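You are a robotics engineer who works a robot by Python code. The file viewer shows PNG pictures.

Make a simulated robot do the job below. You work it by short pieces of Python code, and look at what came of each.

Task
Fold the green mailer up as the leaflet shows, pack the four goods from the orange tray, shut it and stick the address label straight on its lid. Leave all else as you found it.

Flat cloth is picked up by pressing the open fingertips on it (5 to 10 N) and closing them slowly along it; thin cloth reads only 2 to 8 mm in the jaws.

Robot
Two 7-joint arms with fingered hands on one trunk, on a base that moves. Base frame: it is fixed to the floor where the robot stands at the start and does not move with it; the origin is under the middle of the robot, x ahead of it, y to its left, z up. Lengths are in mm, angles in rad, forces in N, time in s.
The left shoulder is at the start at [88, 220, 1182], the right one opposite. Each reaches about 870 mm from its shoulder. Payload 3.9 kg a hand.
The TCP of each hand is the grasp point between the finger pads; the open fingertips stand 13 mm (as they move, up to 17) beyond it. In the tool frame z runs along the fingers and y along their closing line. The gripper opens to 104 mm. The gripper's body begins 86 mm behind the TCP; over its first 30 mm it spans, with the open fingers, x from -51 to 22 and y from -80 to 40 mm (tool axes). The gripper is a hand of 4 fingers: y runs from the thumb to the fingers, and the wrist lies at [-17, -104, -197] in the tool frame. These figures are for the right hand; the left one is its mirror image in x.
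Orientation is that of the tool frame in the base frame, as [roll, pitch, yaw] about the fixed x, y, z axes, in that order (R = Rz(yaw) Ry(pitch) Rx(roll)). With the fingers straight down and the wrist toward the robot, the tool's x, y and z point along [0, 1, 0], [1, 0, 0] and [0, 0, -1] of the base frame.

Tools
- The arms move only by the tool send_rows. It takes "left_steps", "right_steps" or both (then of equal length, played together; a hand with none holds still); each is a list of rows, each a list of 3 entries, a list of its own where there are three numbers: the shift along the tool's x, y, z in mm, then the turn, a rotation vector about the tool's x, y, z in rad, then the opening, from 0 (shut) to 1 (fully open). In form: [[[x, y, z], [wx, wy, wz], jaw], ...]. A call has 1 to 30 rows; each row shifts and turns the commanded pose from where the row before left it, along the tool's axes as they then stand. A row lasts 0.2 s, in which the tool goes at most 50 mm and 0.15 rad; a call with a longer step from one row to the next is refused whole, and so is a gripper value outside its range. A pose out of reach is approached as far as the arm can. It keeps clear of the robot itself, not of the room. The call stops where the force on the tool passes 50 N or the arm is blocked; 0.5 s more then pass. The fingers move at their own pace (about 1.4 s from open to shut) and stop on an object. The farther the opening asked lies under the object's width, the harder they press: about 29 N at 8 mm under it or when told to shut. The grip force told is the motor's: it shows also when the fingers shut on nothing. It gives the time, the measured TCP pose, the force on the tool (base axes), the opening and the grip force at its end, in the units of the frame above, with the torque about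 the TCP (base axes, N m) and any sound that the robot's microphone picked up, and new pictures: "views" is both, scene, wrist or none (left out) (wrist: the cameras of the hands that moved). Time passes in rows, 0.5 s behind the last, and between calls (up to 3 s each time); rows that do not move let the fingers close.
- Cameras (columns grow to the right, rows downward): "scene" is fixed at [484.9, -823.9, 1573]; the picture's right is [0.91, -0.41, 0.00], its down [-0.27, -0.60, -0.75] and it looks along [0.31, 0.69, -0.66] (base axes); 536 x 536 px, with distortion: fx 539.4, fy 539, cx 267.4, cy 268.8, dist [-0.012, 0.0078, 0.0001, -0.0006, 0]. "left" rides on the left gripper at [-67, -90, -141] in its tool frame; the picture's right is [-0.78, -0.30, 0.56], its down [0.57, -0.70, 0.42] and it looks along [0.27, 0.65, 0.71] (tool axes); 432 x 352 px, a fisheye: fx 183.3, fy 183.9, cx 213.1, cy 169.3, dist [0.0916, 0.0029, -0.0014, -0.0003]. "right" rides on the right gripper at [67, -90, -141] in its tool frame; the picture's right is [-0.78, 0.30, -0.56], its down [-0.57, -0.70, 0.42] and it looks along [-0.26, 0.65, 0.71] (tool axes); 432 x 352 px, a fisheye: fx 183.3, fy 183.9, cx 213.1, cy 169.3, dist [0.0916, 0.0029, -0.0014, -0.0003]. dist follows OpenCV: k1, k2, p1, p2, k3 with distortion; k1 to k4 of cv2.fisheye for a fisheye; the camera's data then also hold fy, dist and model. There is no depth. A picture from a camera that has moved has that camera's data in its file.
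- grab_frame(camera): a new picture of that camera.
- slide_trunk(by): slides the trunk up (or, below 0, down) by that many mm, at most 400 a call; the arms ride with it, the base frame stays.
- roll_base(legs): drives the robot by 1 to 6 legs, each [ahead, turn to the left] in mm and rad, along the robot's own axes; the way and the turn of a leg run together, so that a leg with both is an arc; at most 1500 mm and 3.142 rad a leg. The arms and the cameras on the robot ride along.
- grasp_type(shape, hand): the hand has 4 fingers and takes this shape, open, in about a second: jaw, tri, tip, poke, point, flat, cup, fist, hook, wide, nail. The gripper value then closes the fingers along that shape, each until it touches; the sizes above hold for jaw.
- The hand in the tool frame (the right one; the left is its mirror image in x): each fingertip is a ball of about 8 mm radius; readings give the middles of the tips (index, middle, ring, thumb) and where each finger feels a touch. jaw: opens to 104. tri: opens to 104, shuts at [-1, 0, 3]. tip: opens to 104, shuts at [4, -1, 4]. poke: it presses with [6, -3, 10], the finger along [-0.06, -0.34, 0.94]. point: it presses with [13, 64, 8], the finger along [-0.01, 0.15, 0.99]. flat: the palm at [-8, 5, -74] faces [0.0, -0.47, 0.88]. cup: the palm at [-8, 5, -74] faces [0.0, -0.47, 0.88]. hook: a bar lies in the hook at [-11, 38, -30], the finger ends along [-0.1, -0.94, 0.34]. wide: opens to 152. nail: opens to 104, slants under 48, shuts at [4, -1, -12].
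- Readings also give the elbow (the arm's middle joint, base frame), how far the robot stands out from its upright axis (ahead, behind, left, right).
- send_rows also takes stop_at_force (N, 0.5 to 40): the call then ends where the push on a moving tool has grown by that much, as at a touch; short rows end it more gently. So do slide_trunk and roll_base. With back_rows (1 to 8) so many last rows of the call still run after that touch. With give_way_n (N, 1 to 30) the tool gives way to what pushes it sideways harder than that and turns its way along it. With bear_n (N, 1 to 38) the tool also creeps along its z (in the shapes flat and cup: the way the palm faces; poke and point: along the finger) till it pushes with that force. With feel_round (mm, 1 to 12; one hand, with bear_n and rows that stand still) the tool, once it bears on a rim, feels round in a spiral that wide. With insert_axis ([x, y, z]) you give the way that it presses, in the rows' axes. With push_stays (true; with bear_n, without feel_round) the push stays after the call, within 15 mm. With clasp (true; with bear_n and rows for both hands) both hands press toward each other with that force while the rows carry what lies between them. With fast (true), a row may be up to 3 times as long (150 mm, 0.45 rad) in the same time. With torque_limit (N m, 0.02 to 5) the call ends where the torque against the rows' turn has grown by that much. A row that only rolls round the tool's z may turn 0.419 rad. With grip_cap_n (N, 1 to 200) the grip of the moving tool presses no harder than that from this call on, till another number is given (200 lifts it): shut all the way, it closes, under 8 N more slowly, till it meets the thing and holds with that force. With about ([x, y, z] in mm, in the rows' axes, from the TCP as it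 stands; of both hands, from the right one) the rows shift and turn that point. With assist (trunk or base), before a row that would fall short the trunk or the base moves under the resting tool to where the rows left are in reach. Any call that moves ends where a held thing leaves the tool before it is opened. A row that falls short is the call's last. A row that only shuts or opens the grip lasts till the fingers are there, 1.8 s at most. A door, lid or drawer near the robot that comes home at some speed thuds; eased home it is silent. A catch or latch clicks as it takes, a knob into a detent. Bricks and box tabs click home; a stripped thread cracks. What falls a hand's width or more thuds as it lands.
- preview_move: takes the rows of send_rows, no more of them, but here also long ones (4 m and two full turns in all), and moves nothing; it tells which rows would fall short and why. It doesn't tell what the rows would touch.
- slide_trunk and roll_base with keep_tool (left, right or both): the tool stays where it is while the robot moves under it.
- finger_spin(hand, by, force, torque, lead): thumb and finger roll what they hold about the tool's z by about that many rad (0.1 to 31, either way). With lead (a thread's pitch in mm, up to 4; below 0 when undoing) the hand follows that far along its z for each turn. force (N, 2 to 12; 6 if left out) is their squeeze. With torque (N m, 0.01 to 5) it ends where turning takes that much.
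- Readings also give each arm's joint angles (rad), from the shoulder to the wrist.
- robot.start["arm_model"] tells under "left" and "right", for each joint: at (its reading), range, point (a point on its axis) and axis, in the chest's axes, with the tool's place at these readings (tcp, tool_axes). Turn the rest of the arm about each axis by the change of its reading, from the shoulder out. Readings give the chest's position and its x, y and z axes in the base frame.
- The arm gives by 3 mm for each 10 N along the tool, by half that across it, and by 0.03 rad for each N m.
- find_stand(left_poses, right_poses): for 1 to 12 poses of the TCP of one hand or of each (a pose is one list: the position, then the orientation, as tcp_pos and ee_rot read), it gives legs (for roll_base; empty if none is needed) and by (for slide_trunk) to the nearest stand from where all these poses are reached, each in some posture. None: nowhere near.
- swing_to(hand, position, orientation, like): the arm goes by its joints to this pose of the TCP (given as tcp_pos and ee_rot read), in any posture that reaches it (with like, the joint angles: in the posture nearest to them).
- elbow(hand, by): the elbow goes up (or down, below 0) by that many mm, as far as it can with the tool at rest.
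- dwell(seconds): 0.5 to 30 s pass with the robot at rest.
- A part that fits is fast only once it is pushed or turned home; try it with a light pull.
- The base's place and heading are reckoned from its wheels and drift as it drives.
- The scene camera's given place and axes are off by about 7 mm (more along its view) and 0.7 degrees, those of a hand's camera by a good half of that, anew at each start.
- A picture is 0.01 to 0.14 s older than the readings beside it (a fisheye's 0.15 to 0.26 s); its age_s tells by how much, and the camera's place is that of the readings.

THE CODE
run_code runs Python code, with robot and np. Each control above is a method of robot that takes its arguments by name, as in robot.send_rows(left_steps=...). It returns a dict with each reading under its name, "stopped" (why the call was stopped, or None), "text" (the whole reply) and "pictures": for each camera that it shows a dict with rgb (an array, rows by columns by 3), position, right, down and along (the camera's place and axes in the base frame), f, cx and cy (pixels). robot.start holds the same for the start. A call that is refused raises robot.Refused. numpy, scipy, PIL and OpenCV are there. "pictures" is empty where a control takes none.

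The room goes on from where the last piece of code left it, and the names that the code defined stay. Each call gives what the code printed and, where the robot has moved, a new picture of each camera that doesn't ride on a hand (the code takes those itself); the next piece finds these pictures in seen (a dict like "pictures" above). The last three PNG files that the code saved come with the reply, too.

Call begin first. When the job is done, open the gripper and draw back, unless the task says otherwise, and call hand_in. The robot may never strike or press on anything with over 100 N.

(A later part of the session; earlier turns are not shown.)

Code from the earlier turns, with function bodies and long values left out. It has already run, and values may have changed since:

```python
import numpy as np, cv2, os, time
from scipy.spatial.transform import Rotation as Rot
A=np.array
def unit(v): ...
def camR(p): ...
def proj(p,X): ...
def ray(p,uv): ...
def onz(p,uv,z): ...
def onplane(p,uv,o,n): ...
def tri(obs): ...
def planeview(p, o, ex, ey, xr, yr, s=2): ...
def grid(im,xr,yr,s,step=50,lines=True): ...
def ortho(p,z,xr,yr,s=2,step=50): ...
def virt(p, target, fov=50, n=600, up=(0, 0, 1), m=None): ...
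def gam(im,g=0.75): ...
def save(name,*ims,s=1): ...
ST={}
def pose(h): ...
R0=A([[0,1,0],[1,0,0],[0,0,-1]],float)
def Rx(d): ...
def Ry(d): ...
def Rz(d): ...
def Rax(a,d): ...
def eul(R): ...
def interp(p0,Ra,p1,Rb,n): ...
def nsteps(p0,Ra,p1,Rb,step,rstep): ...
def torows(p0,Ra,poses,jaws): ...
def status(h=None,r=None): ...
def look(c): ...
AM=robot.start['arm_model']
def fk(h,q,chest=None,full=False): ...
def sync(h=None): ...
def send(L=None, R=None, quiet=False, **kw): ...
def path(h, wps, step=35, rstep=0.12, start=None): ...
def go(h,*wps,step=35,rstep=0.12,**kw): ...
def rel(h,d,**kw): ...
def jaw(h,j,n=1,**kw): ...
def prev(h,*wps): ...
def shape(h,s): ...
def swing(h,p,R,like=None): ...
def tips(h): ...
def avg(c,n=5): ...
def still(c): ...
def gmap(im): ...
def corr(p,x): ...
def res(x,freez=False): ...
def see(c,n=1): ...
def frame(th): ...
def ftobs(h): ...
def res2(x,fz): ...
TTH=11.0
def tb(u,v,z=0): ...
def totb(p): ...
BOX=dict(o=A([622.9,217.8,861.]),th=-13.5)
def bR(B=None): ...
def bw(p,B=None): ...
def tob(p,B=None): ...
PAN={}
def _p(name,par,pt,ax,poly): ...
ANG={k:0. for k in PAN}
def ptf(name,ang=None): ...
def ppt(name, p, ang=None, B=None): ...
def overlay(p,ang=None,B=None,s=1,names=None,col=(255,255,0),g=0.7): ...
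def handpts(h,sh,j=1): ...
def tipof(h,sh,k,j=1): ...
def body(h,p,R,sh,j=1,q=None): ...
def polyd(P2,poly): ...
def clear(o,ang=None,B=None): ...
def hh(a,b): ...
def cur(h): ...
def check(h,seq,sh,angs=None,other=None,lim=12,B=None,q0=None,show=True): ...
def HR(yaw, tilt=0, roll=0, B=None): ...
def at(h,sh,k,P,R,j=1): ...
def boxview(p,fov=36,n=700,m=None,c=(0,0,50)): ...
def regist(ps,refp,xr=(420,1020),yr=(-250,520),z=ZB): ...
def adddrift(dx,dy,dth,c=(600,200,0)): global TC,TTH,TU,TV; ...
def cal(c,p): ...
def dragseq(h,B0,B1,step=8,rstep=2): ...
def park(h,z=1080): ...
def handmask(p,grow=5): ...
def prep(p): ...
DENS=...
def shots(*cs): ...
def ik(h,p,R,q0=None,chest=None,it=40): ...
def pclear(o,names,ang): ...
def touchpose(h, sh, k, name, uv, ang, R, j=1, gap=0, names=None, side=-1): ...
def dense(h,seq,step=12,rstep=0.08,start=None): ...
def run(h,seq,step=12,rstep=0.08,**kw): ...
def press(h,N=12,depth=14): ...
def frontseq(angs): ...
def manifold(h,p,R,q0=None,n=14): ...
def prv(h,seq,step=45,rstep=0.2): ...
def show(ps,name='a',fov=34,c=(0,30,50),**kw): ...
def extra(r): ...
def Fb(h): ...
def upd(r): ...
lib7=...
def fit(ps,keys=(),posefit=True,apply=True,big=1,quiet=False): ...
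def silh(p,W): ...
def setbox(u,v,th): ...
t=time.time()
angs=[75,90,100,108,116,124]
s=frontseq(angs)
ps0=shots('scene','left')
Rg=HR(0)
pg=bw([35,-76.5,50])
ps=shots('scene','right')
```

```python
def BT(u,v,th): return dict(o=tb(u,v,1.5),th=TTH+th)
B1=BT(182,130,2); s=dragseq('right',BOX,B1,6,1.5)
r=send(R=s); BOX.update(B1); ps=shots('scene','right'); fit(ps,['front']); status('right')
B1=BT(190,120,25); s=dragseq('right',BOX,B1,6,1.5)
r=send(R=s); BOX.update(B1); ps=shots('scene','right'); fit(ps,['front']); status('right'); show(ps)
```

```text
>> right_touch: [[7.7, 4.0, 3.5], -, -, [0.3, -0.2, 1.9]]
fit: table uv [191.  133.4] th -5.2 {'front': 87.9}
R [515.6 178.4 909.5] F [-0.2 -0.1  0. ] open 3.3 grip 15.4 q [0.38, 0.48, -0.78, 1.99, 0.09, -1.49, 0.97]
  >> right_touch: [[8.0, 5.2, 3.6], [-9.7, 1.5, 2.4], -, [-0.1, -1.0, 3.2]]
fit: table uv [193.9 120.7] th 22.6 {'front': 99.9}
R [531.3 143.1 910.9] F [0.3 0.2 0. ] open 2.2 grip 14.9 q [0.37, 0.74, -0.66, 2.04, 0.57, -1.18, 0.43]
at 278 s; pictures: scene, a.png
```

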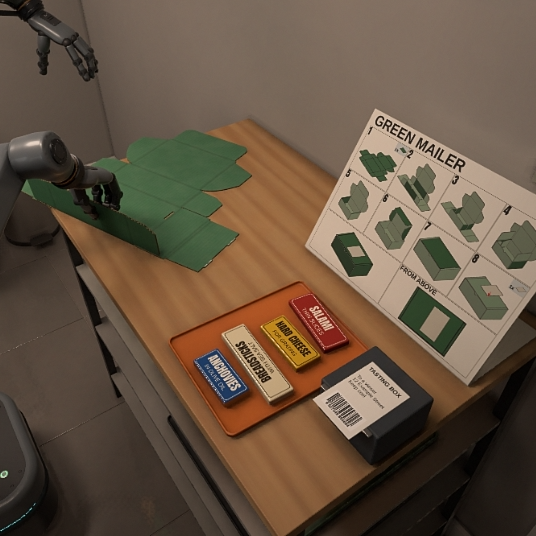

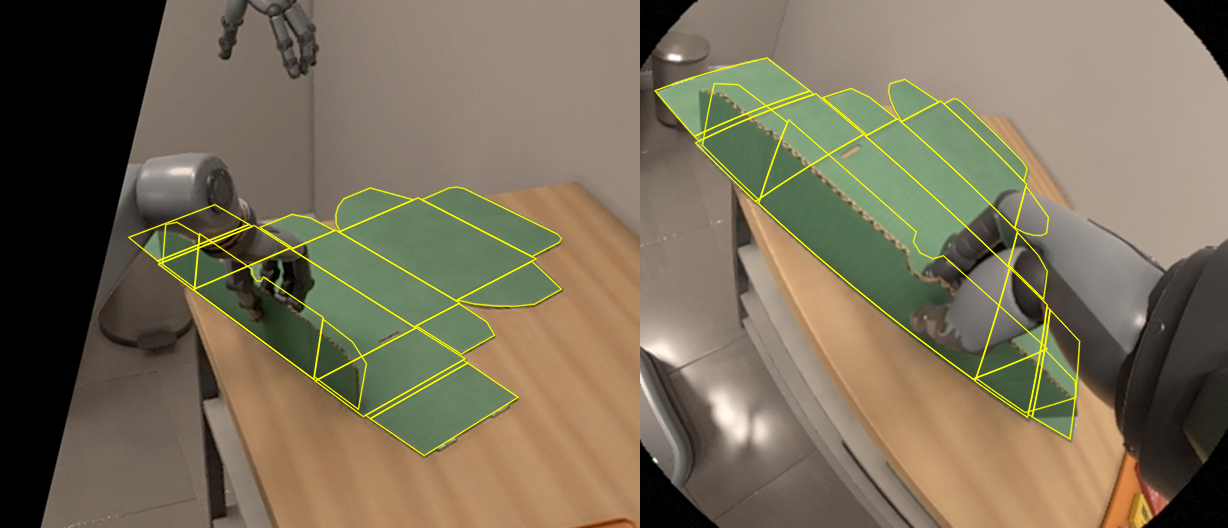

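```python
lib8 = r'''
def _free():
    cre=[]
    for n,(par,pt,ax,P) in PAN.items():
        if par: cre.append((n,par,pt,ax))
    out={}
    for n,(par,pt,ax,P) in PAN.items():
        L=[]
        for i in range(len(P)):
            a,b=P[i],P[(i+1)%len(P)]
            if any(n in(c[0],c[1]) and np.linalg.norm(np.cross(a-c[2],c[3]))<0.6 and np.linalg.norm(np.cross(b-c[2],c[3]))<0.6 for c in cre): continue
            k=max(1,int(np.linalg.norm(b-a)/7)); L+=[a+(b-a)*(j+.5)/k for j in range(k)]
        if L: out[n]=A(L)
    return out
FREE=_free()
def visible(c,X,own,ang,B):
    c=tob(c,B); X=tob(X,B); vis=np.ones(len(X),bool)
    for n in PAN:
        R,t=ptf(n,ang); cq=(c-t)@R; Q=(X-t)@R; s=cq[2]/(cq[2]-Q[:,2]+1e-9); m=(s>0)&(s<1)&(np.abs(Q[:,2])>2.5)&(own!=n)
        if m.any():
            I=cq[:2]+s[m,None]*(Q[m,:2]-cq[:2]); vis[np.where(m)[0][polyd(I,PAN[n][3])==0]]=False
    return vis
def prep(p):
    f=p['rgb'].astype(np.float32)+3; g=(f[...,1]-f[...,0])/(f[...,1]+f[...,0]); ok=(f.sum(2)>40)*(1-handmask(p))
    k=np.ones((5,5) if p['model']=='radial' else (9,9),np.uint8); gc=cv2.morphologyEx(g,cv2.MORPH_CLOSE,k)
    ridge=np.clip((gc-g-0.03)/0.12,0,1)*(gc>0.06)*ok
    p['rid']=(cv2.GaussianBlur(ridge.astype(np.float32),(0,0),1.0)+cv2.GaussianBlur(ridge.astype(np.float32),(0,0),4)*2)
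    w=np.clip((gc-0.01)/0.09,-1,1)*ok; p['w3']=cv2.resize(w.astype(np.float32),None,fx=3,fy=3,interpolation=cv2.INTER_LINEAR); return p
def fit(ps,keys=(),posefit=True,apply=True,big=1,quiet=False):
    keys=list(keys); nk=len(keys)
    def un(x):
        B=dict(BOX)
        if posefit: B=dict(o=BOX['o']+[x[nk],x[nk+1],0],th=BOX['th']+x[nk+2]/3)
        return B,{k:ANG[k]+v for k,v in zip(keys,x)}
    wts=[(np.linalg.norm(p['position']-BOX['o'])/p['f'])**2/9*(0.4 if p['model']=='radial' else 1) for p in ps]
    own=np.concatenate([[n]*len(FREE[n]) for n in FREE]); VIS=[None]*len(ps)
    def cost(x,revis=False):
        B,a=un(x); T={n:ptf(n,a) for n in PAN}; W=[bw(DENS[n]@T[n][0].T+T[n][1],B) for n in PAN]; E=np.vstack([bw(FREE[n]@T[n][0].T+T[n][1],B) for n in FREE]); c=0
        for i,(p,w) in enumerate(zip(ps,wts)):
            m=silh(p,W); c-=w*cv2.mean(p['w3'],m)[0]*cv2.countNonZero(m)
            if revis: VIS[i]=visible(p['position'],E,own,a,B)
            uv=proj(p,E[VIS[i]]).astype(np.float32)
            if len(uv): c-=25*cv2.remap(p['rid'],uv[None,:,0],uv[None,:,1],cv2.INTER_LINEAR).sum()
        return c+0.02*(x[:nk]**2).sum()
    n=nk+3*posefit; x=np.zeros(n)
    dirs=list(np.eye(n)); rng=np.random.default_rng(0)
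    for st,m in [(8*big,nk),(3,nk),(6*big,n),(3,n),(1.5,n),(0.7,n)]:
        c=cost(x,True)
        for it in range(8):
            imp=False
            for d in dirs[:m]+([unit(rng.normal(size=n))*1.4 for _ in range(n)] if m==n and n>1 else []):
                for sg in(1,-1):
                    k=0
                    while k<6:
                        y=x+sg*st*d; cy=cost(y)
                        if cy<c-1e-9: x,c,imp=y,cy,True; k+=1
                        else: break
                    if k: break
            if not imp: break
    B,a=un(x)
    if apply: BOX.update(B); ANG.update(a)
    if not quiet: print('fit: table uv',totb(B['o'])[:2],'th',round(B['th']-TTH,1),{k:round(float(v),1) for k,v in a.items()})
    return B,a
def overlay(p,ang=None,B=None,s=1,names=None,col=(255,255,0),g=0.7):
    im=cv2.resize(gam(p['rgb'],g),None,fx=s,fy=s,interpolation=cv2.INTER_CUBIC)
    for n in (names if names is not None else PAN):
        P=ppt(n,PAN[n][3],ang,B); Q=np.vstack([np.linspace(P[i],P[(i+1)%len(P)],max(2,int(np.linalg.norm(P[i]-P[(i+1)%len(P)])/5))) for i in range(len(P))])
        v=visible(p['position'],Q,A([n]*len(Q)),ang,B)&((Q-p['position'])@p['along']>5)
        for a in (proj(p,Q[v])+0.5)*s-0.5:
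            if np.abs(a).max()<3000: cv2.circle(im,(int(round(a[0])),int(round(a[1]))),1,col,-1)
    return im
'''
open('lib8.py','w').write(lib8); exec(lib8)
jaw('right',.4,quiet=True); rel('right',[0,0,90],quiet=True)
ANG['front']=90; ps=shots(); fit(ps,['front']); show(ps,fov=38,c=(0,80,30))
shape('left','flat')
Rh=HR(15,15); ph=bw([-45,0,22])
q,_=check('right',dense('right',[(ph+[0,0,90],Rh,0),(ph,Rh,0)],40,.2),'jaw',{'back':0})
hold=body('right',ph-[0,0,9],Rh,'jaw',0,q)
print({k:(round(v[0]),v[1]) for k,v in clear(hold,{'back':122,'lid':5}).items() if v[0]<30})
BK=['back','lid','dustL','beL','tuck']
def backseq(angs):
    out=[]
    for a in angs:
        R=HR(np.interp(a,[0,25,60,120],[-90,-105,-125,-130]),np.interp(a,[0,40,80,120],[22,22,10,0]))
        uv=(np.interp(a,[0,20,45],[-150,-130,-85]),np.interp(a,[0,20,50,70],[245,225,165,142]))
        out.append(touchpose('left','flat',1,'back',uv,{'back':a},R,names=BK))
    return out
angs=[-3,0,8,16,24,32,40,50,60,70,80,90,100,110,120]
s=backseq(angs); pre=(s[0][0]+bR()@A([-60,0,0]),s[0][1],1)
q=ik('left',pre[0],pre[1])[0]
for a,x in zip(angs,s):
    print(a,np.round(tob(x[0]+x[1]@tipof('left','flat',1))).tolist(),end=' '); q,_=check('left',[x],'flat',{'back':a},hold,q0=q,lim=15)
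```

```text
fit: table uv [193.6 119.3] th 22.6 {'front': 90.7}
right ik 0.2 margin (0.4, 4) | floor 8 thumb@5, table 11 thumb@5, OTHER 212 palm-thumb@2
{'floor': (-1, 'thumb'), 'front': (15, 'thumb2'), 'back': (-1, 'ring2'), 'lid': (-14, 'palm'), 'tuck': (19, 'arm'), 'table': (2, 'thumb')}
-3 [-150.0, 244.0, -31.0] left ik 64.4 margin (0.49, 4) | dustL 0 mid2@0, OTHER 216 idx-mid2@0
0 [-150.0, 245.0, -22.0] left ik 61.6 margin (0.49, 4) | dustL 0 mid2@0, OTHER 215 idx-mid2@0
8 [-142.0, 239.0, -3.0] left ik 67.5 margin (0.49, 4) | dustL 0 idx2@0, OTHER 203 idx-mid2@0
16 [-134.0, 231.0, 13.0] left ik 73.9 margin (0.49, 4) | dustL 0 idx2@0, OTHER 191 idx-mid2@0
24 [-123.0, 219.0, 26.0] left ik 77.5 margin (0.49, 4) | dustL 0 idx2@0, OTHER 175 idx-mid2@0
32 [-108.0, 200.0, 38.0] left ik 76.6 margin (0.49, 4) | dustL 0 idx2@0, OTHER 153 idx-mid2@0
40 [-94.0, 179.0, 46.0] left ik 75.7 margin (0.49, 4) | dustL 0 palm@0, lid 7 idx@0, back 13 idx@0, beL 14 thumb@0, OTHER 130 idx-mid2@0
50 [-85.0, 154.0, 51.0] left ik 69.4 margin (0.49, 6) | lid -0 idx@0, back 0 idx@0, dustL 0 idx2@0, beL 3 idx@0, OTHER 106 idx-mid2@0
60 [-85.0, 138.0, 54.0] left ik 70.2 margin (0.44, 6) | back 0 idx@0, beL 2 idx@0, lid 2 idx@0, dustL 3 idx2@0, OTHER 96 idx-mid2@0
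70 [-85.0, 124.0, 52.0] left ik 55.6 margin (0.44, 6) | back -0 idx@0, beL 1 thumb@0, lid 6 idx@0, dustL 6 idx2@0, OTHER 86 idx-mid2@0
80 [-85.0, 114.0, 60.0] left ik 41.7 margin (0.43, 6) | back 0 idx@0, beL 2 idx@0, lid 5 idx@0, dustL 6 idx@0, OTHER 79 mid-mid2@0
90 [-85.0, 103.0, 65.0] left ik 27.9 margin (0.42, 6) | back 0 idx@0, beL 2 idx@0, lid 2 idx@0, dustL 4 idx@0, OTHER 69 mid-mid2@0
100 [-85.0, 90.0, 69.0] left ik 13.9 margin (0.41, 6) | back -0 idx@0, lid 1 idx@0, beL 2 idx@0, dustL 2 idx@0, OTHER 59 mid-mid2@0
110 [-85.0, 76.0, 69.0] left ik 0.0 margin (0.41, 6) | back 0 idx@0, lid 0 idx@0, dustL 1 idx@0, beL 2 idx@0, OTHER 49 mid-mid2@0
120 [-85.0, 61.0, 67.0] left ik 0.0 margin (0.42, 6) | lid 0 idx@0, dustL 0 idx@0, back 0 idx@0, beL 2 idx@0, OTHER 39 mid-mid2@0
at 287 s; pictures: scene, a.png
```

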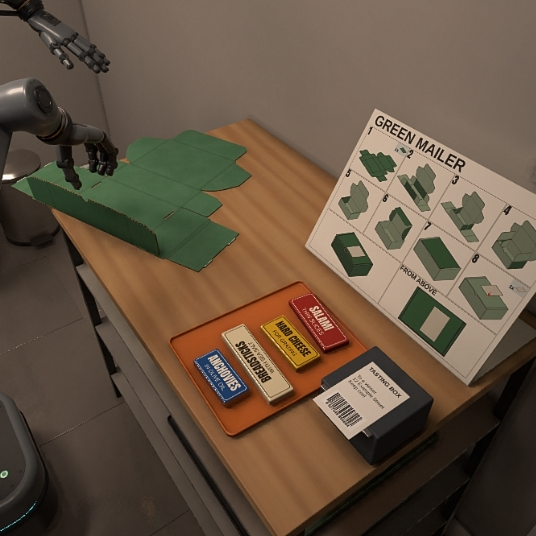

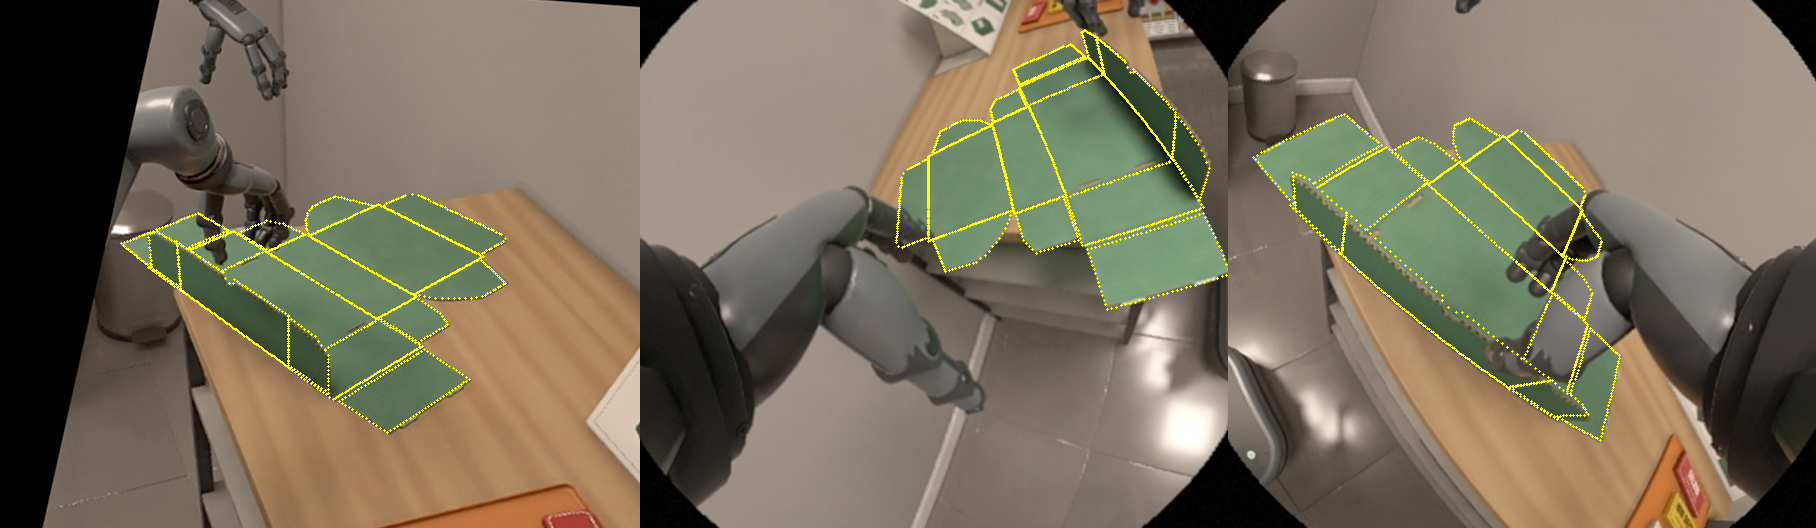

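```python
def grabwall(h,u=35,yaw=0,z=50,v=-76.5):
    Rg=HR(yaw); pg=bw([u,v-1.5,z])
    if ST[h+'_shape']!='jaw': shape(h,'jaw')
    go(h,(pg+[0,0,65],Rg,.4),quiet=True); jaw(h,.4,quiet=True)
    go(h,(pg,Rg,.4),step=10,stop_at_force=6,quiet=True); jaw(h,0.0,grip_cap_n=18,quiet=True); print('  grip',ST[h+'_opening'],ST[h+'_grip_force'])
def letgo(h,up=80):
    jaw(h,.3,quiet=True); rel(h,[0,0,up],step=15,quiet=True)
def moveto(h,B1):
    send(**{h[0].upper():dragseq(h,BOX,B1,6,1.5)},quiet=True); BOX.update(B1); ps=shots('scene',h); fit(ps); return ps
grabwall('right'); moveto('right',BT(160,148,56)); letgo('right')
r=upd(robot.slide_trunk(by=-50)) if False else None
ps=shots(); fit(ps,['front']); show(ps,fov=38,c=(0,80,30)); status()
for yw,tl,v0 in [(15,25,-8),(0,25,-8),(0,30,-3)]:
    Rh=HR(yw,tl); ph=bw([-40,v0,13]); hold=body('right',ph,Rh,'jaw',0)
    print(yw,tl,{k:(round(v[0]),v[1]) for k,v in clear(hold,{'back':122,'lid':3}).items() if v[0]<30})
```

```text
grip 0.7 17.6
fit: table uv [168.7 161.4] th 44.1 {}
fit: table uv [168.7 161.4] th 44.1 {'front': 93.7}
L [ 561.   561.6 1041.8] F [ 0.3 -0.2 -0.3] open 96.1 grip 0.1 q [0.73, 0.92, -0.32, 1.51, 1.34, -1.36, -0.41]
R [603.2 163.2 990. ] F [-0.1 -0.4 -0.3] open 28.9 grip 0.0 q [0.75, 0.76, -0.61, 1.73, 1.18, -1.22, -0.17]
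15 25 {'floor': (-2, 'thumb'), 'front': (-11, 'thumb2'), 'back': (14, 'ring2'), 'lid': (-2, 'palm'), 'table': (1, 'thumb')}
0 25 {'floor': (-2, 'thumb'), 'front': (-11, 'thumb2'), 'back': (16, 'mid2'), 'lid': (1, 'palm'), 'table': (1, 'thumb')}
0 30 {'floor': (-2, 'thumb'), 'front': (-12, 'thumb2'), 'back': (14, 'mid2'), 'lid': (3, 'palm'), 'table': (0, 'thumb')}
at 302 s; pictures: scene, a.png
```

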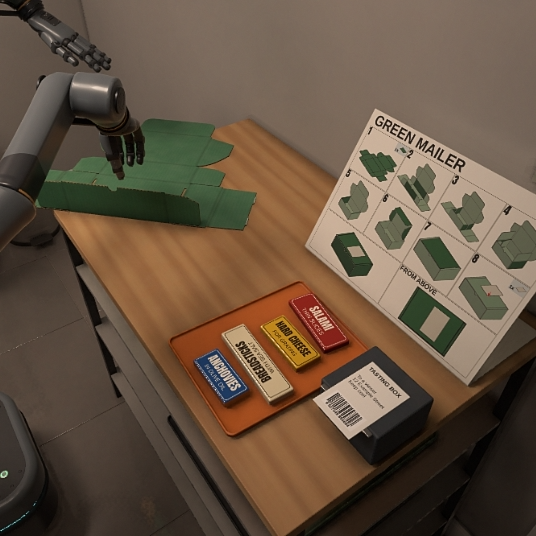

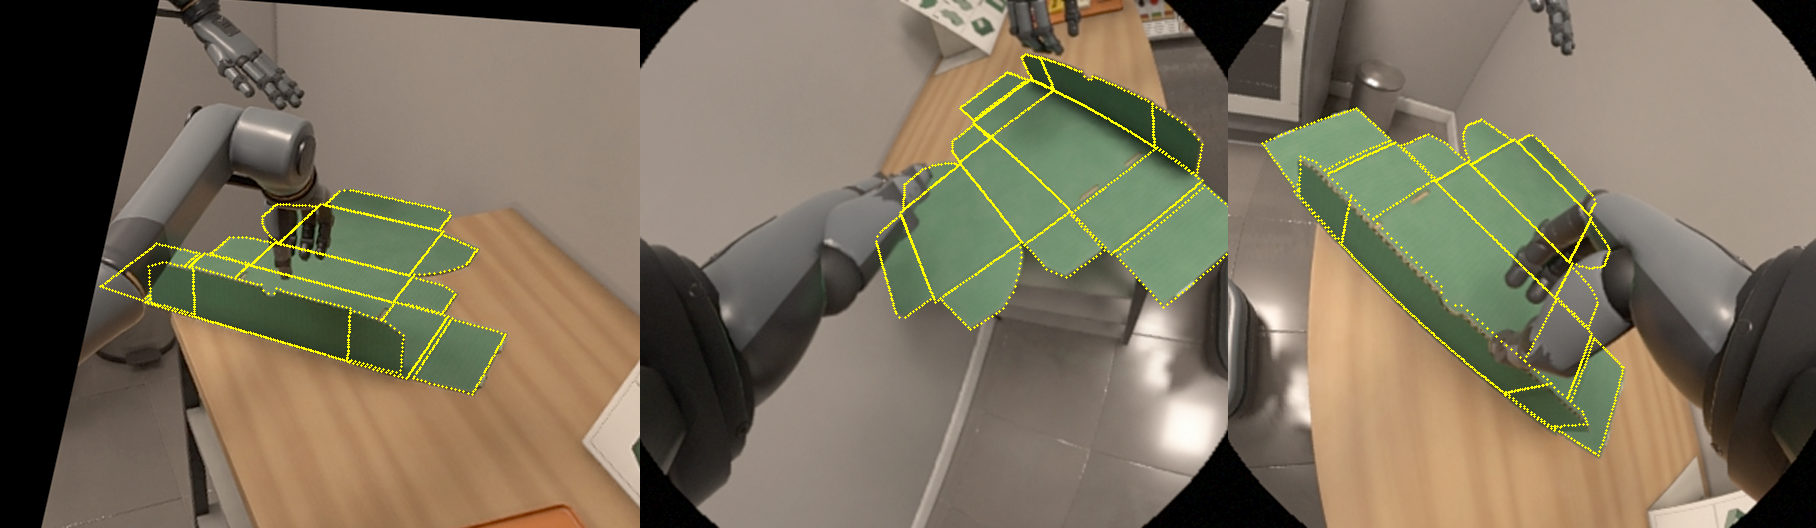

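```python
ANG['front']=91
for yw,tl,v0 in [(0,0,0),(0,0,15),(0,-8,0),(0,5,15),(0,8,25),(20,0,10)]:
    Rh=HR(yw,tl); ph=at('right','flat',1,bw([-35,v0,9]),Rh); hold=body('right',ph,Rh,'flat',1)
    print(yw,tl,v0,{k:(round(v[0]),v[1]) for k,v in clear(hold,{'back':122,'lid':3}).items() if v[0]<40 and k not in('floor','table')})
Rh=HR(0,2); ph=at('right','flat',1,bw([-35,12,9]),Rh); q,_=check('right',[(ph,Rh,1)],'flat'); hold=body('right',ph,Rh,'flat',1,q)
def backseq(angs):
    out=[]
    for a in angs:
        R=HR(np.interp(a,[0,25,60,120],[-100,-108,-128,-140]),np.interp(a,[0,30,60,90,120],[52,42,25,12,5]))
        uv=(np.interp(a,[0,20,45],[-95,-88,-70]),np.interp(a,[0,15,35,60],[205,195,160,143]))
        out.append(touchpose('left','flat',1,'back',uv,{'back':a},R,names=BK))
    return out
angs=[-3,0,8,16,24,32,40,50,60,70,80,90,100,110,120]
s=backseq(angs); q=ik('left',s[0][0],s[0][1])[0]
c0=ST['chest position']; ST['chest position']=list(A(c0)-[0,0,110])
for a,x in zip(angs,s):
    print(a,np.round(tob(x[0]+x[1]@tipof('left','flat',1))).tolist(),end=' '); q,_=check('left',[x],'flat',{'back':a},hold,q0=q,lim=12)
check('right',[(ph,Rh,1)],'flat')
ST['chest position']=c0
```

```text
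0 0 0 {'front': (-12, 'palm'), 'feL': (18, 'thumb2')}
0 0 15 {'front': (-10, 'thumb2'), 'back': (38, 'mid'), 'feL': (19, 'thumb2')}
0 -8 0 {'front': (-10, 'thumb2'), 'feL': (19, 'thumb2')}
0 5 15 {'front': (-13, 'palm'), 'back': (38, 'mid'), 'feL': (20, 'thumb2'), 'sideL': (37, 'thumb')}
0 8 25 {'front': (-14, 'palm'), 'back': (30, 'mid'), 'feL': (18, 'thumb2'), 'sideL': (35, 'thumb')}
20 0 10 {'front': (-11, 'palm')}
right ik 0.2 margin (0.66, 4) | front -12 palm@0, floor -0 mid@0, table 2 mid@0, OTHER 272 idx-idx@0
-3 [-95.0, 204.0, -16.0] left ik 22.9 margin (0.03, 4) | lid 0 mid@0, dustL 0 mid2@0, OTHER 167 idx-idx@0
0 [-95.0, 205.0, -9.0] left ik 101.8 margin (0.03, 4) | lid 0 mid@0, dustL 0 mid2@0, OTHER 167 idx-idx@0
8 [-92.0, 200.0, 7.0] left ik 1676.9 margin (0.03, 1) | dustL 0 idx2@0, lid 0 idx@0, beL 12 thumb@0, OTHER 161 idx-idx@0
16 [-89.0, 193.0, 18.0] left ik 1809.3 margin (0.03, 1) | lid -0 idx@0, dustL 0 idx2@0, beL 7 thumb@0, back 9 idx@0, OTHER 154 idx-idx@0
24 [-85.0, 178.0, 26.0] left ik 1660.3 margin (0.03, 1) | lid -0 idx@0, dustL 0 idx2@0, back 0 idx@0, beL 3 thumb@0, OTHER 139 idx-idx@0
32 [-79.0, 163.0, 30.0] left ik 1773.0 margin (0.03, 1) | back -0 idx@0, beL 1 idx2@0, dustL 2 idx2@0, lid 2 idx@0, OTHER 125 idx-idx@0
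40 [-74.0, 152.0, 34.0] left ik 1650.7 margin (0.03, 1) | back 0 idx@0, beL 0 thumb@0, lid 3 idx2@0, dustL 3 idx2@0, OTHER 117 idx-idx@0
50 [-70.0, 142.0, 41.0] left ik 1738.7 margin (0.03, 1) | back 0 idx@0, beL 1 thumb@0, lid 4 idx2@0, dustL 5 idx2@0, OTHER 110 idx-idx@0
60 [-70.0, 131.0, 45.0] left ik 1660.6 margin (0.03, 1) | back -0 idx@0, beL 3 thumb@0, lid 6 idx2@0, dustL 7 idx2@0, OTHER 103 idx-idx@0
70 [-70.0, 122.0, 54.0] left ik 1703.5 margin (0.03, 1) | back 0 idx@0, beL 5 thumb@0, lid 6 idx@0, dustL 7 idx2@0, OTHER 100 idx-idx@0
80 [-70.0, 112.0, 61.0] left ik 1690.6 margin (0.03, 1) | back 0 idx@0, lid 4 idx@0, dustL 8 idx2@0, beL 10 thumb@0, OTHER 95 idx-idx@0
90 [-70.0, 100.0, 66.0] left ik 1669.5 margin (0.03, 1) | back -0 idx@0, lid 2 idx@0, dustL 8 idx@0, beL 11 idx@0, OTHER 88 idx-idx@0
100 [-70.0, 86.0, 69.0] left ik 1658.4 margin (0.03, 1) | back 0 idx@0, lid 1 idx@0, dustL 7 idx@0, beL 12 idx@0, OTHER 80 idx-idx@0
110 [-70.0, 72.0, 69.0] left ik 1647.9 margin (0.03, 1) | back -0 idx@0, lid 0 idx@0, dustL 6 idx@0, beL 11 idx@0, OTHER 71 mid-idx@0
120 [-70.0, 58.0, 66.0] left ik 1639.1 margin (0.03, 1) | back -0 idx@0, lid 0 idx@0, dustL 6 idx@0, beL 11 idx@0, OTHER 58 mid-idx@0
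right ik 0.1 margin (0.48, 4) | front -12 palm@0, floor -0 mid@0, table 2 mid@0, OTHER 272 idx-idx@0
at 302 s; pictures: none, as the robot has not moved
```

```python
lib9 = r'''
QN=A([0.7,0.8,-0.7,1.7,0.9,-1.2,0.2])
def _ik(h,p,R,q,chest,it,null):
    rg=A(AM[h]['range']).copy(); rg[3,0]=0.55; best=(1e9,q,0,0)
    for k in range(it):
        pc,Rc,pts,axs=fk(h,q,chest,True)
        e=np.r_[(p-pc)/300,Rot.from_matrix(R@Rc.T).as_rotvec()]; n=np.linalg.norm(e)
        if n<best[0] or n<1e-3: best=(n,q,np.linalg.norm(e[:3])*300,np.linalg.norm(e[3:]))
        if n<1e-3 and k>2: break
        J=A([np.r_[np.cross(a,pc-x)/300,a] for x,a in zip(pts,axs)]).T; W=np.ones(7)
        for _ in range(2):
            Jw=J*W; dq=W*(Jw.T@np.linalg.solve(Jw@Jw.T+0.004*np.eye(6),e))
            bad=((q+dq>rg[:,1]-0.03)&(dq>0))|((q+dq<rg[:,0]+0.03)&(dq<0))
            if not bad.any(): break
            W[bad]=0.02
        if null and k<it-12:
            g=(QN-q)*A([1,1,1,0,.3,.3,0])*0.15+np.maximum(0,rg[:,0]+.25-q)-np.maximum(0,q-rg[:,1]+.25); v=np.linalg.svd(J)[2][-1]; dq=dq+v*(v@g)
        dq*=min(1,0.25/(np.abs(dq).max()+1e-9)); q=np.clip(q+dq,rg[:,0]+0.03,rg[:,1]-0.03)
    return best
def ik(h,p,R,q0=None,chest=None,it=40):
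    b=_ik(h,p,R,A(q0 if q0 is not None else ST[h+'_joint angles'],float),chest,it,True)
    if b[0]>3e-3: b=min(b,_ik(h,p,R,QN.copy(),chest,it,True),key=lambda x:x[0])
    return b[1],b[2],b[3]
def trunk(z):
    r=upd(robot.slide_trunk(by=float(z-ST['chest position'][2]))); sync(); print('  chest',ST['chest position'],r['stopped'])
'''
open('lib9.py','w').write(lib9); exec(lib9)
for yw,tl,v0 in [(0,-15,15),(0,-20,5),(0,-20,15),(0,-25,0),(0,-15,25),(0,-10,30)]:
    Rh=HR(yw,tl); ph=at('right','flat',1,bw([-35,v0,9]),Rh); hold=body('right',ph,Rh,'flat',1)
    print(yw,tl,v0,{k:(round(v[0]),v[1]) for k,v in clear(hold,{'back':122,'lid':3}).items() if v[0]<40 and k not in('floor','table')})
for cz in (1240,1170,1100,1040):
    ch=(A([c0[0],c0[1],cz]),A(ST['chest axes']).T); out=[]
    for x in s[::2]:
        q,e,er=ik('left',x[0],x[1],None,ch); out.append((round(e),round(q[3],1),round(q[5],1)))
    q,e,er=ik('right',ph,Rh,None,ch); print(cz,A(out).tolist(),round(e),q)
```

```text
0 -15 15 {'front': (5, 'thumb2'), 'back': (34, 'mid2'), 'lid': (22, 'flange'), 'tuck': (-6, 'wrist'), 'feL': (25, 'thumb2')}
0 -20 5 {'front': (8, 'thumb2'), 'back': (40, 'mid2'), 'lid': (16, 'flange'), 'tuck': (-17, 'wrist'), 'feL': (27, 'thumb2')}
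0 -20 15 {'front': (15, 'thumb2'), 'back': (30, 'mid2'), 'lid': (6, 'flange'), 'tuck': (-27, 'wrist'), 'feL': (31, 'thumb2')}
0 -25 0 {'front': (15, 'thumb2'), 'lid': (5, 'flange'), 'tuck': (-29, 'wrist'), 'feL': (29, 'thumb2')}
0 -15 25 {'front': (13, 'thumb2'), 'back': (25, 'mid2'), 'lid': (13, 'flange'), 'tuck': (-15, 'wrist'), 'feL': (29, 'thumb2')}
0 -10 30 {'front': (6, 'thumb2'), 'back': (24, 'mid2'), 'lid': (23, 'palm'), 'tuck': (3, 'wrist'), 'feL': (26, 'thumb2')}
1240 [[54.0, 0.9, -1.2], [44.0, 0.9, -1.2], [21.0, 0.8, -1.3], [23.0, 0.8, -1.3], [22.0, 0.8, -1.4], [1.0, 0.6, -1.5], [0.0, 0.9, -1.5], [0.0, 1.0, -1.5]] 0 [ 0.7  0.6 -0.9  1.7  0.8 -1.2  0.2]
1170 [[13.0, 0.7, -1.3], [4.0, 0.6, -1.3], [0.0, 0.8, -1.2], [0.0, 0.8, -1.3], [0.0, 0.6, -1.5], [0.0, 0.9, -1.5], [0.0, 1.0, -1.5], [0.0, 1.1, -1.6]] 0 [ 0.8  0.7 -0.8  1.8  0.9 -1.3  0.3]
1100 [[0.0, 0.9, -1.1], [0.0, 1.0, -1.1], [0.0, 1.1, -1.2], [0.0, 1.1, -1.3], [0.0, 0.9, -1.5], [0.0, 1.0, -1.6], [0.0, 1.1, -1.6], [0.0, 1.2, -1.7]] 0 [ 0.9  0.7 -0.7  1.9  1.  -1.5  0.3]
1040 [[0.0, 1.1, -1.1], [0.0, 1.2, -1.1], [0.0, 1.3, -1.1], [0.0, 1.2, -1.3], [0.0, 1.0, -1.5], [0.0, 1.1, -1.6], [0.0, 1.1, -1.7], [0.0, 1.2, -1.7]] 0 [ 1.   0.7 -0.7  1.9  1.1 -1.6  0.4]
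at 302 s; pictures: none, as the robot has not moved
```

```python
rel('right',[-20,-30,130],quiet=True); shape('right','flat'); go('left',([560,600,1100],),quiet=True)
trunk(1100)
Rh=HR(0,-13); ph=at('right','flat',1,bw([-35,23,18]),Rh)
sq=[(ph+bR()@A([0,-15,110]),Rh,1),(ph+bR()@A([0,0,30]),Rh,1),(ph,Rh,1)]
check('right',dense('right',sq,20),'flat',lim=15)
if prv('right',sq):
    run('right',sq,step=25,quiet=True); press('right',12)
pre=(s[0][0]+bR()@A([-110,20,-15]),s[0][1],1)
sq=[(pre[0]+[0,0,170],HR(-100,25),1),pre,s[0]]
check('left',dense('left',sq,20),'flat',lim=25); prv('left',sq+s[1:]); status()
```

```text
chest [-27.6, 144.5, 1100.7] None
right ik 0.0 margin (0.31, 6) | floor 9 mid@11, table 11 mid@11, front 13 thumb2@11, OTHER 236 idx-thumb@6
  preview 5 ['every row is in reach']
  STOP: stopped in row 7 (right hand): the force on the tool changed by as much as was asked; the commanded pose now lies on the row's line, as far along as the tool got
  press right [ 2.7  2.8 10.5] tips [[-63.0, 10.0, 11.0], [-36.0, 21.0, 7.0], [-8.0, 11.0, 10.0], [-87.0, -24.0, 40.0]]
left ik 0.1 margin (0.49, 5) | lid 7 mid@20, dustL 7 mid2@20, back 21 idx@20, beL 23 idx@20, OTHER 163 idx-idx@20
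  preview 24 ['every row is in reach']
L [560.7 601.3 950.9] F [-0.4  0.1 -0.1] open 96.1 grip 0.0 q [0.84, 0.97, -0.29, 1.39, 1.42, -1.46, -0.48]
R [528.4 197.3 866.6] F [ 2.7  2.8 10.5] open 95.9 grip 0.0 q [0.86, 0.76, -0.79, 1.94, 1.03, -1.42, 0.35]
at 315 s; pictures: scene
```

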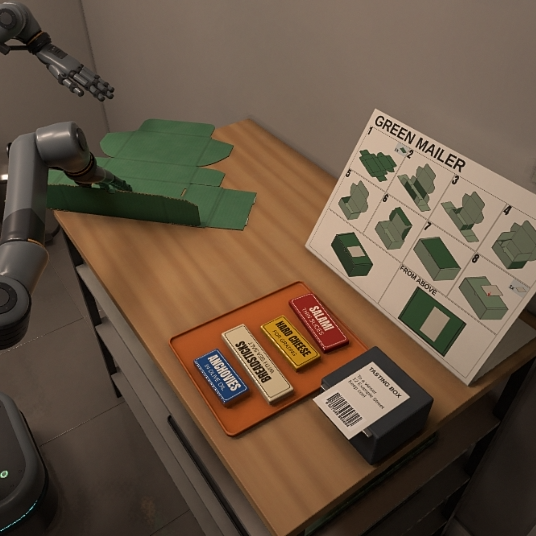

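```python
MOVING=['left']
ps=shots(); fit(ps)
s=backseq(angs)
run('left',sq[:2],step=25,quiet=True)
for a,x in zip(angs[:9],s):
    r=run('left',[x],step=8,stop_at_force=10,quiet=True); print(a,'F',Fb('left'),Fb('right'),[t is not None for t in ST.get('left_touch',[])])
    if r['stopped']: break
ANG['back']=a
ps=shots(); fit(ps,['back','lid']); show(ps,fov=38,c=(0,60,80))
```

```text
fit: table uv [169.6 160.3] th 44.5 {}
-3 F [-0.2 -0.8  0.1] [ 0.1  4.8 11.5] []
0 F [ 1.1 -0.8 -0.8] [ 0.7  3.9 12.5] [False, True, False, False]
8 F [-0.4 -0.4 -1.2] [-0.1  3.1 12.4] [False, True, False, False]
16 F [-0.4  0.9 -2.5] [ 1.   3.3 13.8] [True, True, False, False]
24 F [-0.6  3.1 -2.8] [-0.2 -0.9 14.6] [True, False, False, False]
32 F [-1.8  2.6 -3.4] [-0.2  0.7 14.2] [True, False, False, False]
40 F [-0.6  4.7 -2. ] [ 0.2 -0.5 15.5] [True, False, False, False]
50 F [-2.1  2.7 -4. ] [-0.4  1.1 14.5] [True, False, False, False]
60 F [-0.2  2.5 -2.9] [-0.3  1.6 15.5] [True, False, False, False]
fit: table uv [175.8 160.6] th 45.5 {'back': 57.0, 'lid': -0.7}
at 333 s; pictures: scene, a.png
```

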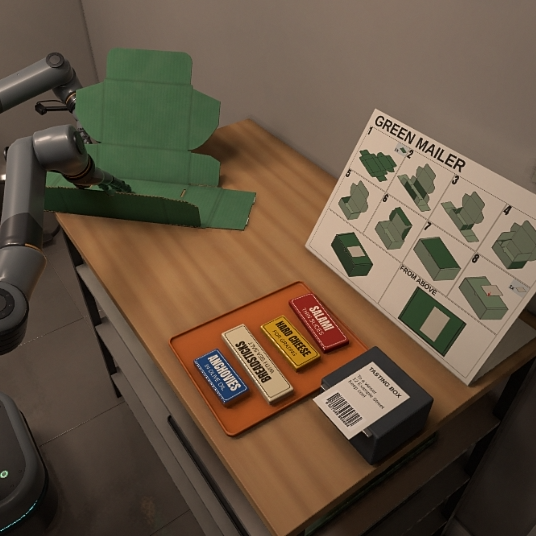

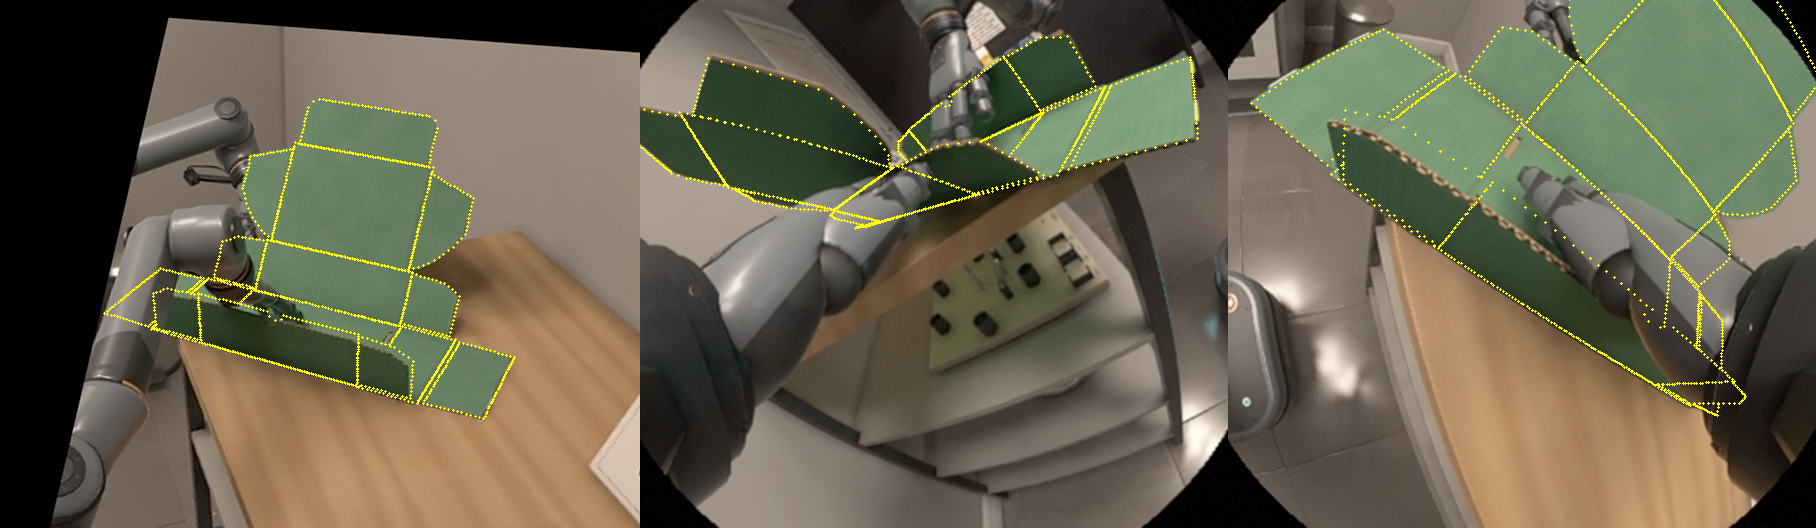

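```python
fit(ps,['front'],False)
angs=[70,80,90,100,108,115,121]
for a,x in zip(angs,backseq(angs)):
    r=run('left',[x],step=8,stop_at_force=8,quiet=True); print(a,'F',Fb('left'),Fb('right'),[t is not None for t in ST.get('left_touch',[])])
    if r['stopped']: break
ANG['back']=a-3
ps=shots(); fit(ps,['back','lid','tuck','front']); show(ps,'b',fov=38,c=(0,30,110))
run('left',backseq([110,100,90,80,70,62]),step=8,quiet=True); ANG.update(back=88,lid=0,tuck=0)
ps=shots(); fit(ps,['back','lid','tuck','front']); show(ps,fov=38,c=(0,30,110))
```

```text
fit: table uv [175.8 160.6] th 45.5 {'front': 82.2}
70 F [-0.7  3.4 -1.9] [-0.7 -0.9 15.4] [True, False, False, False]
80 F [ 1.2  3.7 -1.7] [ 0.9 -1.2 16. ] [True, False, False, False]
90 F [ 0.6  2.7 -1.4] [-0.2 -0.7 16. ] [True, False, False, False]
100 F [2.  2.8 0.2] [-0.3  1.5 16.5] [True, False, False, False]
108 F [ 1.7  2.2 -1. ] [ 0.6  0.6 16.6] [True, False, False, False]
115 F [ 2.2  3.9 -2.2] [-0.3  1.  16.6] [True, False, False, False]
121 F [1.  1.8 0.2] [ 0.6  0.9 16. ] [True, False, False, False]
fit: table uv [174.8 158.4] th 45.3 {'back': 118.3, 'lid': 4.6, 'tuck': -4.7, 'front': 81.1}
fit: table uv [175.2 158.6] th 45.0 {'back': 72.2, 'lid': -5.4, 'tuck': 4.2, 'front': 81.2}
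at 343 s; pictures: scene, b.png, a.png
```

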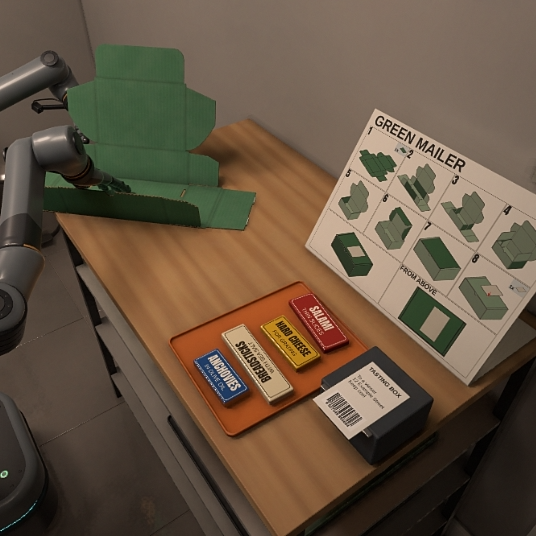

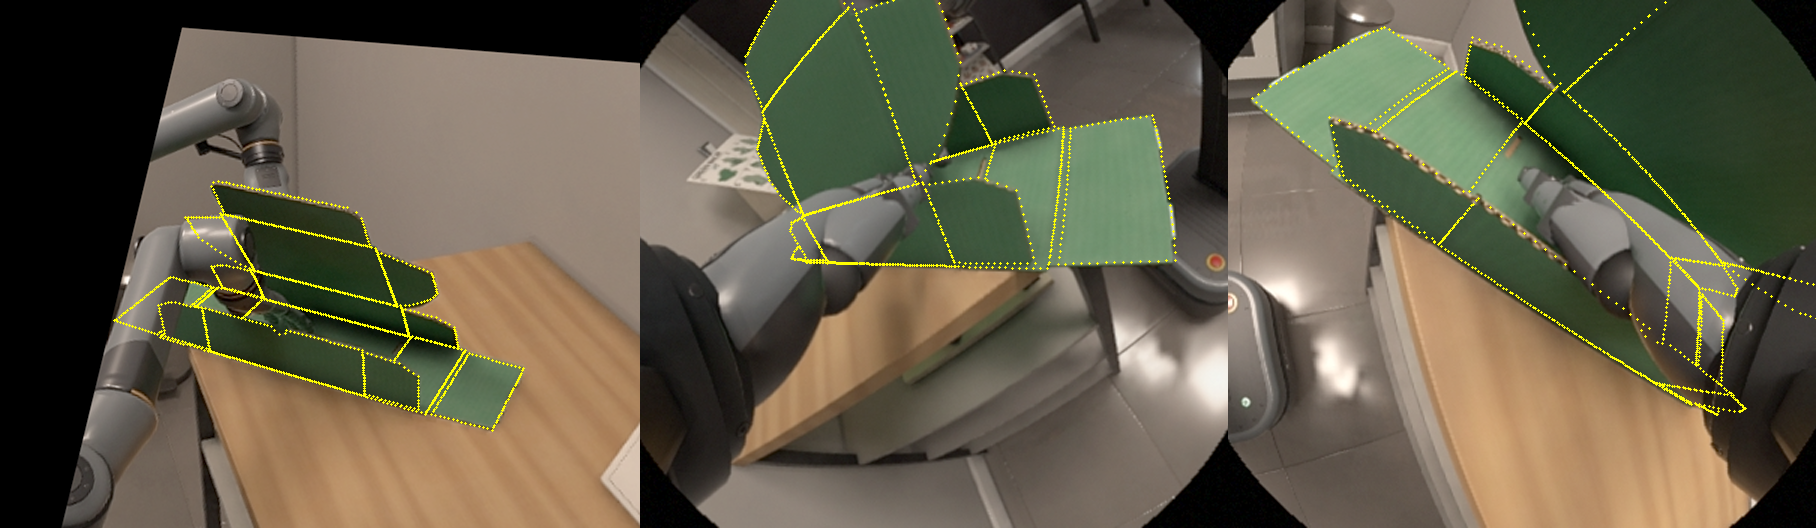

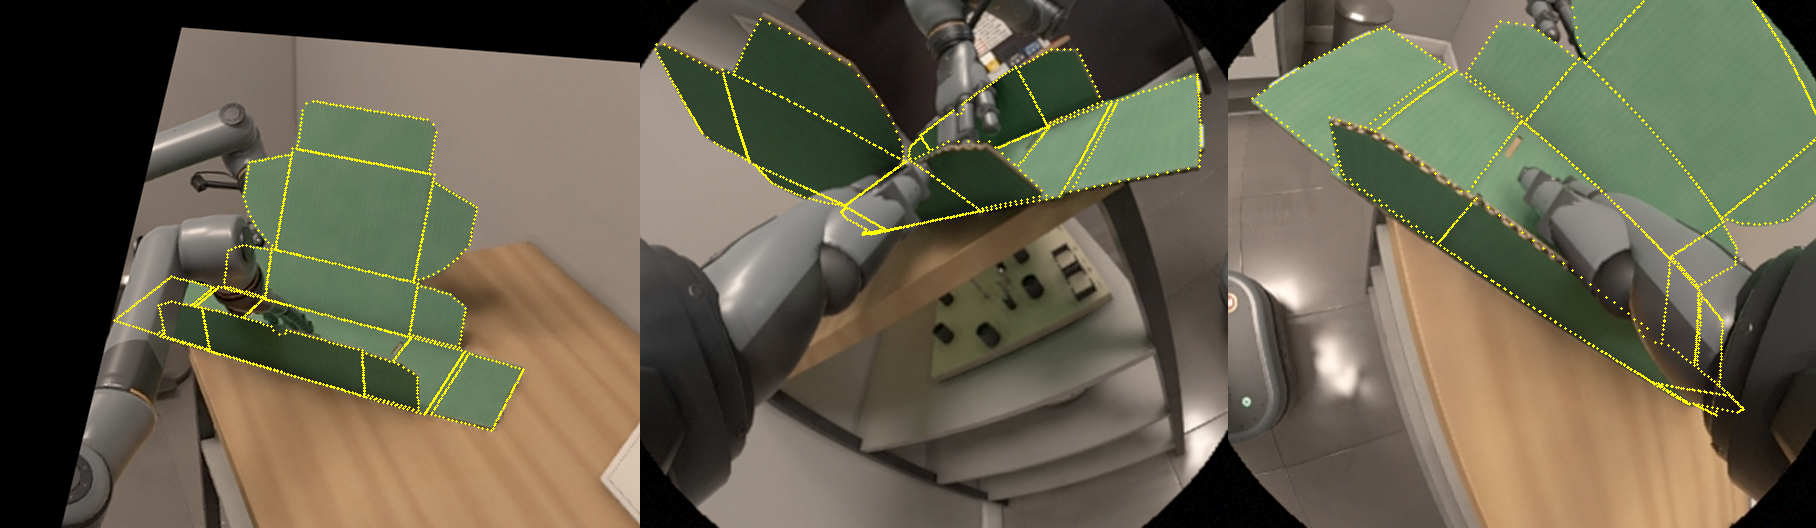

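```python
ANG.update(lid=0,tuck=0)
def backseq2(angs):
    return [touchpose('left','flat',0,'back',(-55,138),{'back':a,'lid':0},HR(-140,np.interp(a,[60,90,120,135],[25,12,5,0])),names=BK) for a in angs]
angs=[72,85,100,112,120,126,132]; s=backseq2(angs)
check('left',s,'flat',[{'back':a} for a in angs])
print({k:(round(v[0]),v[1]) for k,v in clear(cur('right'),{'back':129,'lid':0}).items() if v[0]<30})
for a,x in zip(angs,s):
    r=run('left',[x],step=8,stop_at_force=8,quiet=True); print(a,'F',Fb('left'),Fb('right'))
    if r['stopped']: break
ANG['back']=a-3
ps=shots(); fit(ps,['back','lid','tuck','front'])
run('left',backseq2([120,110,100,90,80,70,62]),step=6,quiet=True); ANG.update(back=85,lid=-4,tuck=0)
robot.dwell(seconds=1.5); ps=shots(); fit(ps,['back','lid','tuck','front']); show(ps,fov=38,c=(0,30,110))
```

```text
left ik 38.0 margin (0.37, 6) | back -0 idx@3, lid 8 idx@0, OTHER 33 idx-idx2@6
{'floor': (-7, 'mid'), 'front': (1, 'thumb2'), 'lid': (22, 'flange'), 'tuck': (-4, 'wrist'), 'feL': (21, 'thumb2'), 'table': (-5, 'mid')}
72 F [-4.6  4.9 15.8] [ 1.7  2.7 14.1]
85 F [-3.7  2.3 17.9] [ 1.8  1.8 14.8]
100 F [ 0.2  1.8 -0.3] [ 1.1 -0.1 17. ]
112 F [0.7 3.4 0.1] [ 0.9 -1.1 16. ]
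120 F [-1.   3.2  1.2] [ 0.4 -1.7 16.6]
126 F [0.6 6.8 3.4] [ 1.3 -1.1 15.1]
132 F [0.6 9.  5. ] [ 0.2 -0.6 15. ]
fit: table uv [174.4 157.6] th 45.3 {'back': 136.6, 'lid': -9.1, 'tuck': -5.8, 'front': 81.4}
fit: table uv [174.5 158. ] th 45.3 {'back': 100.9, 'lid': -2.5, 'tuck': 2.1, 'front': 80.8}
at 357 s; pictures: scene, a.png
```

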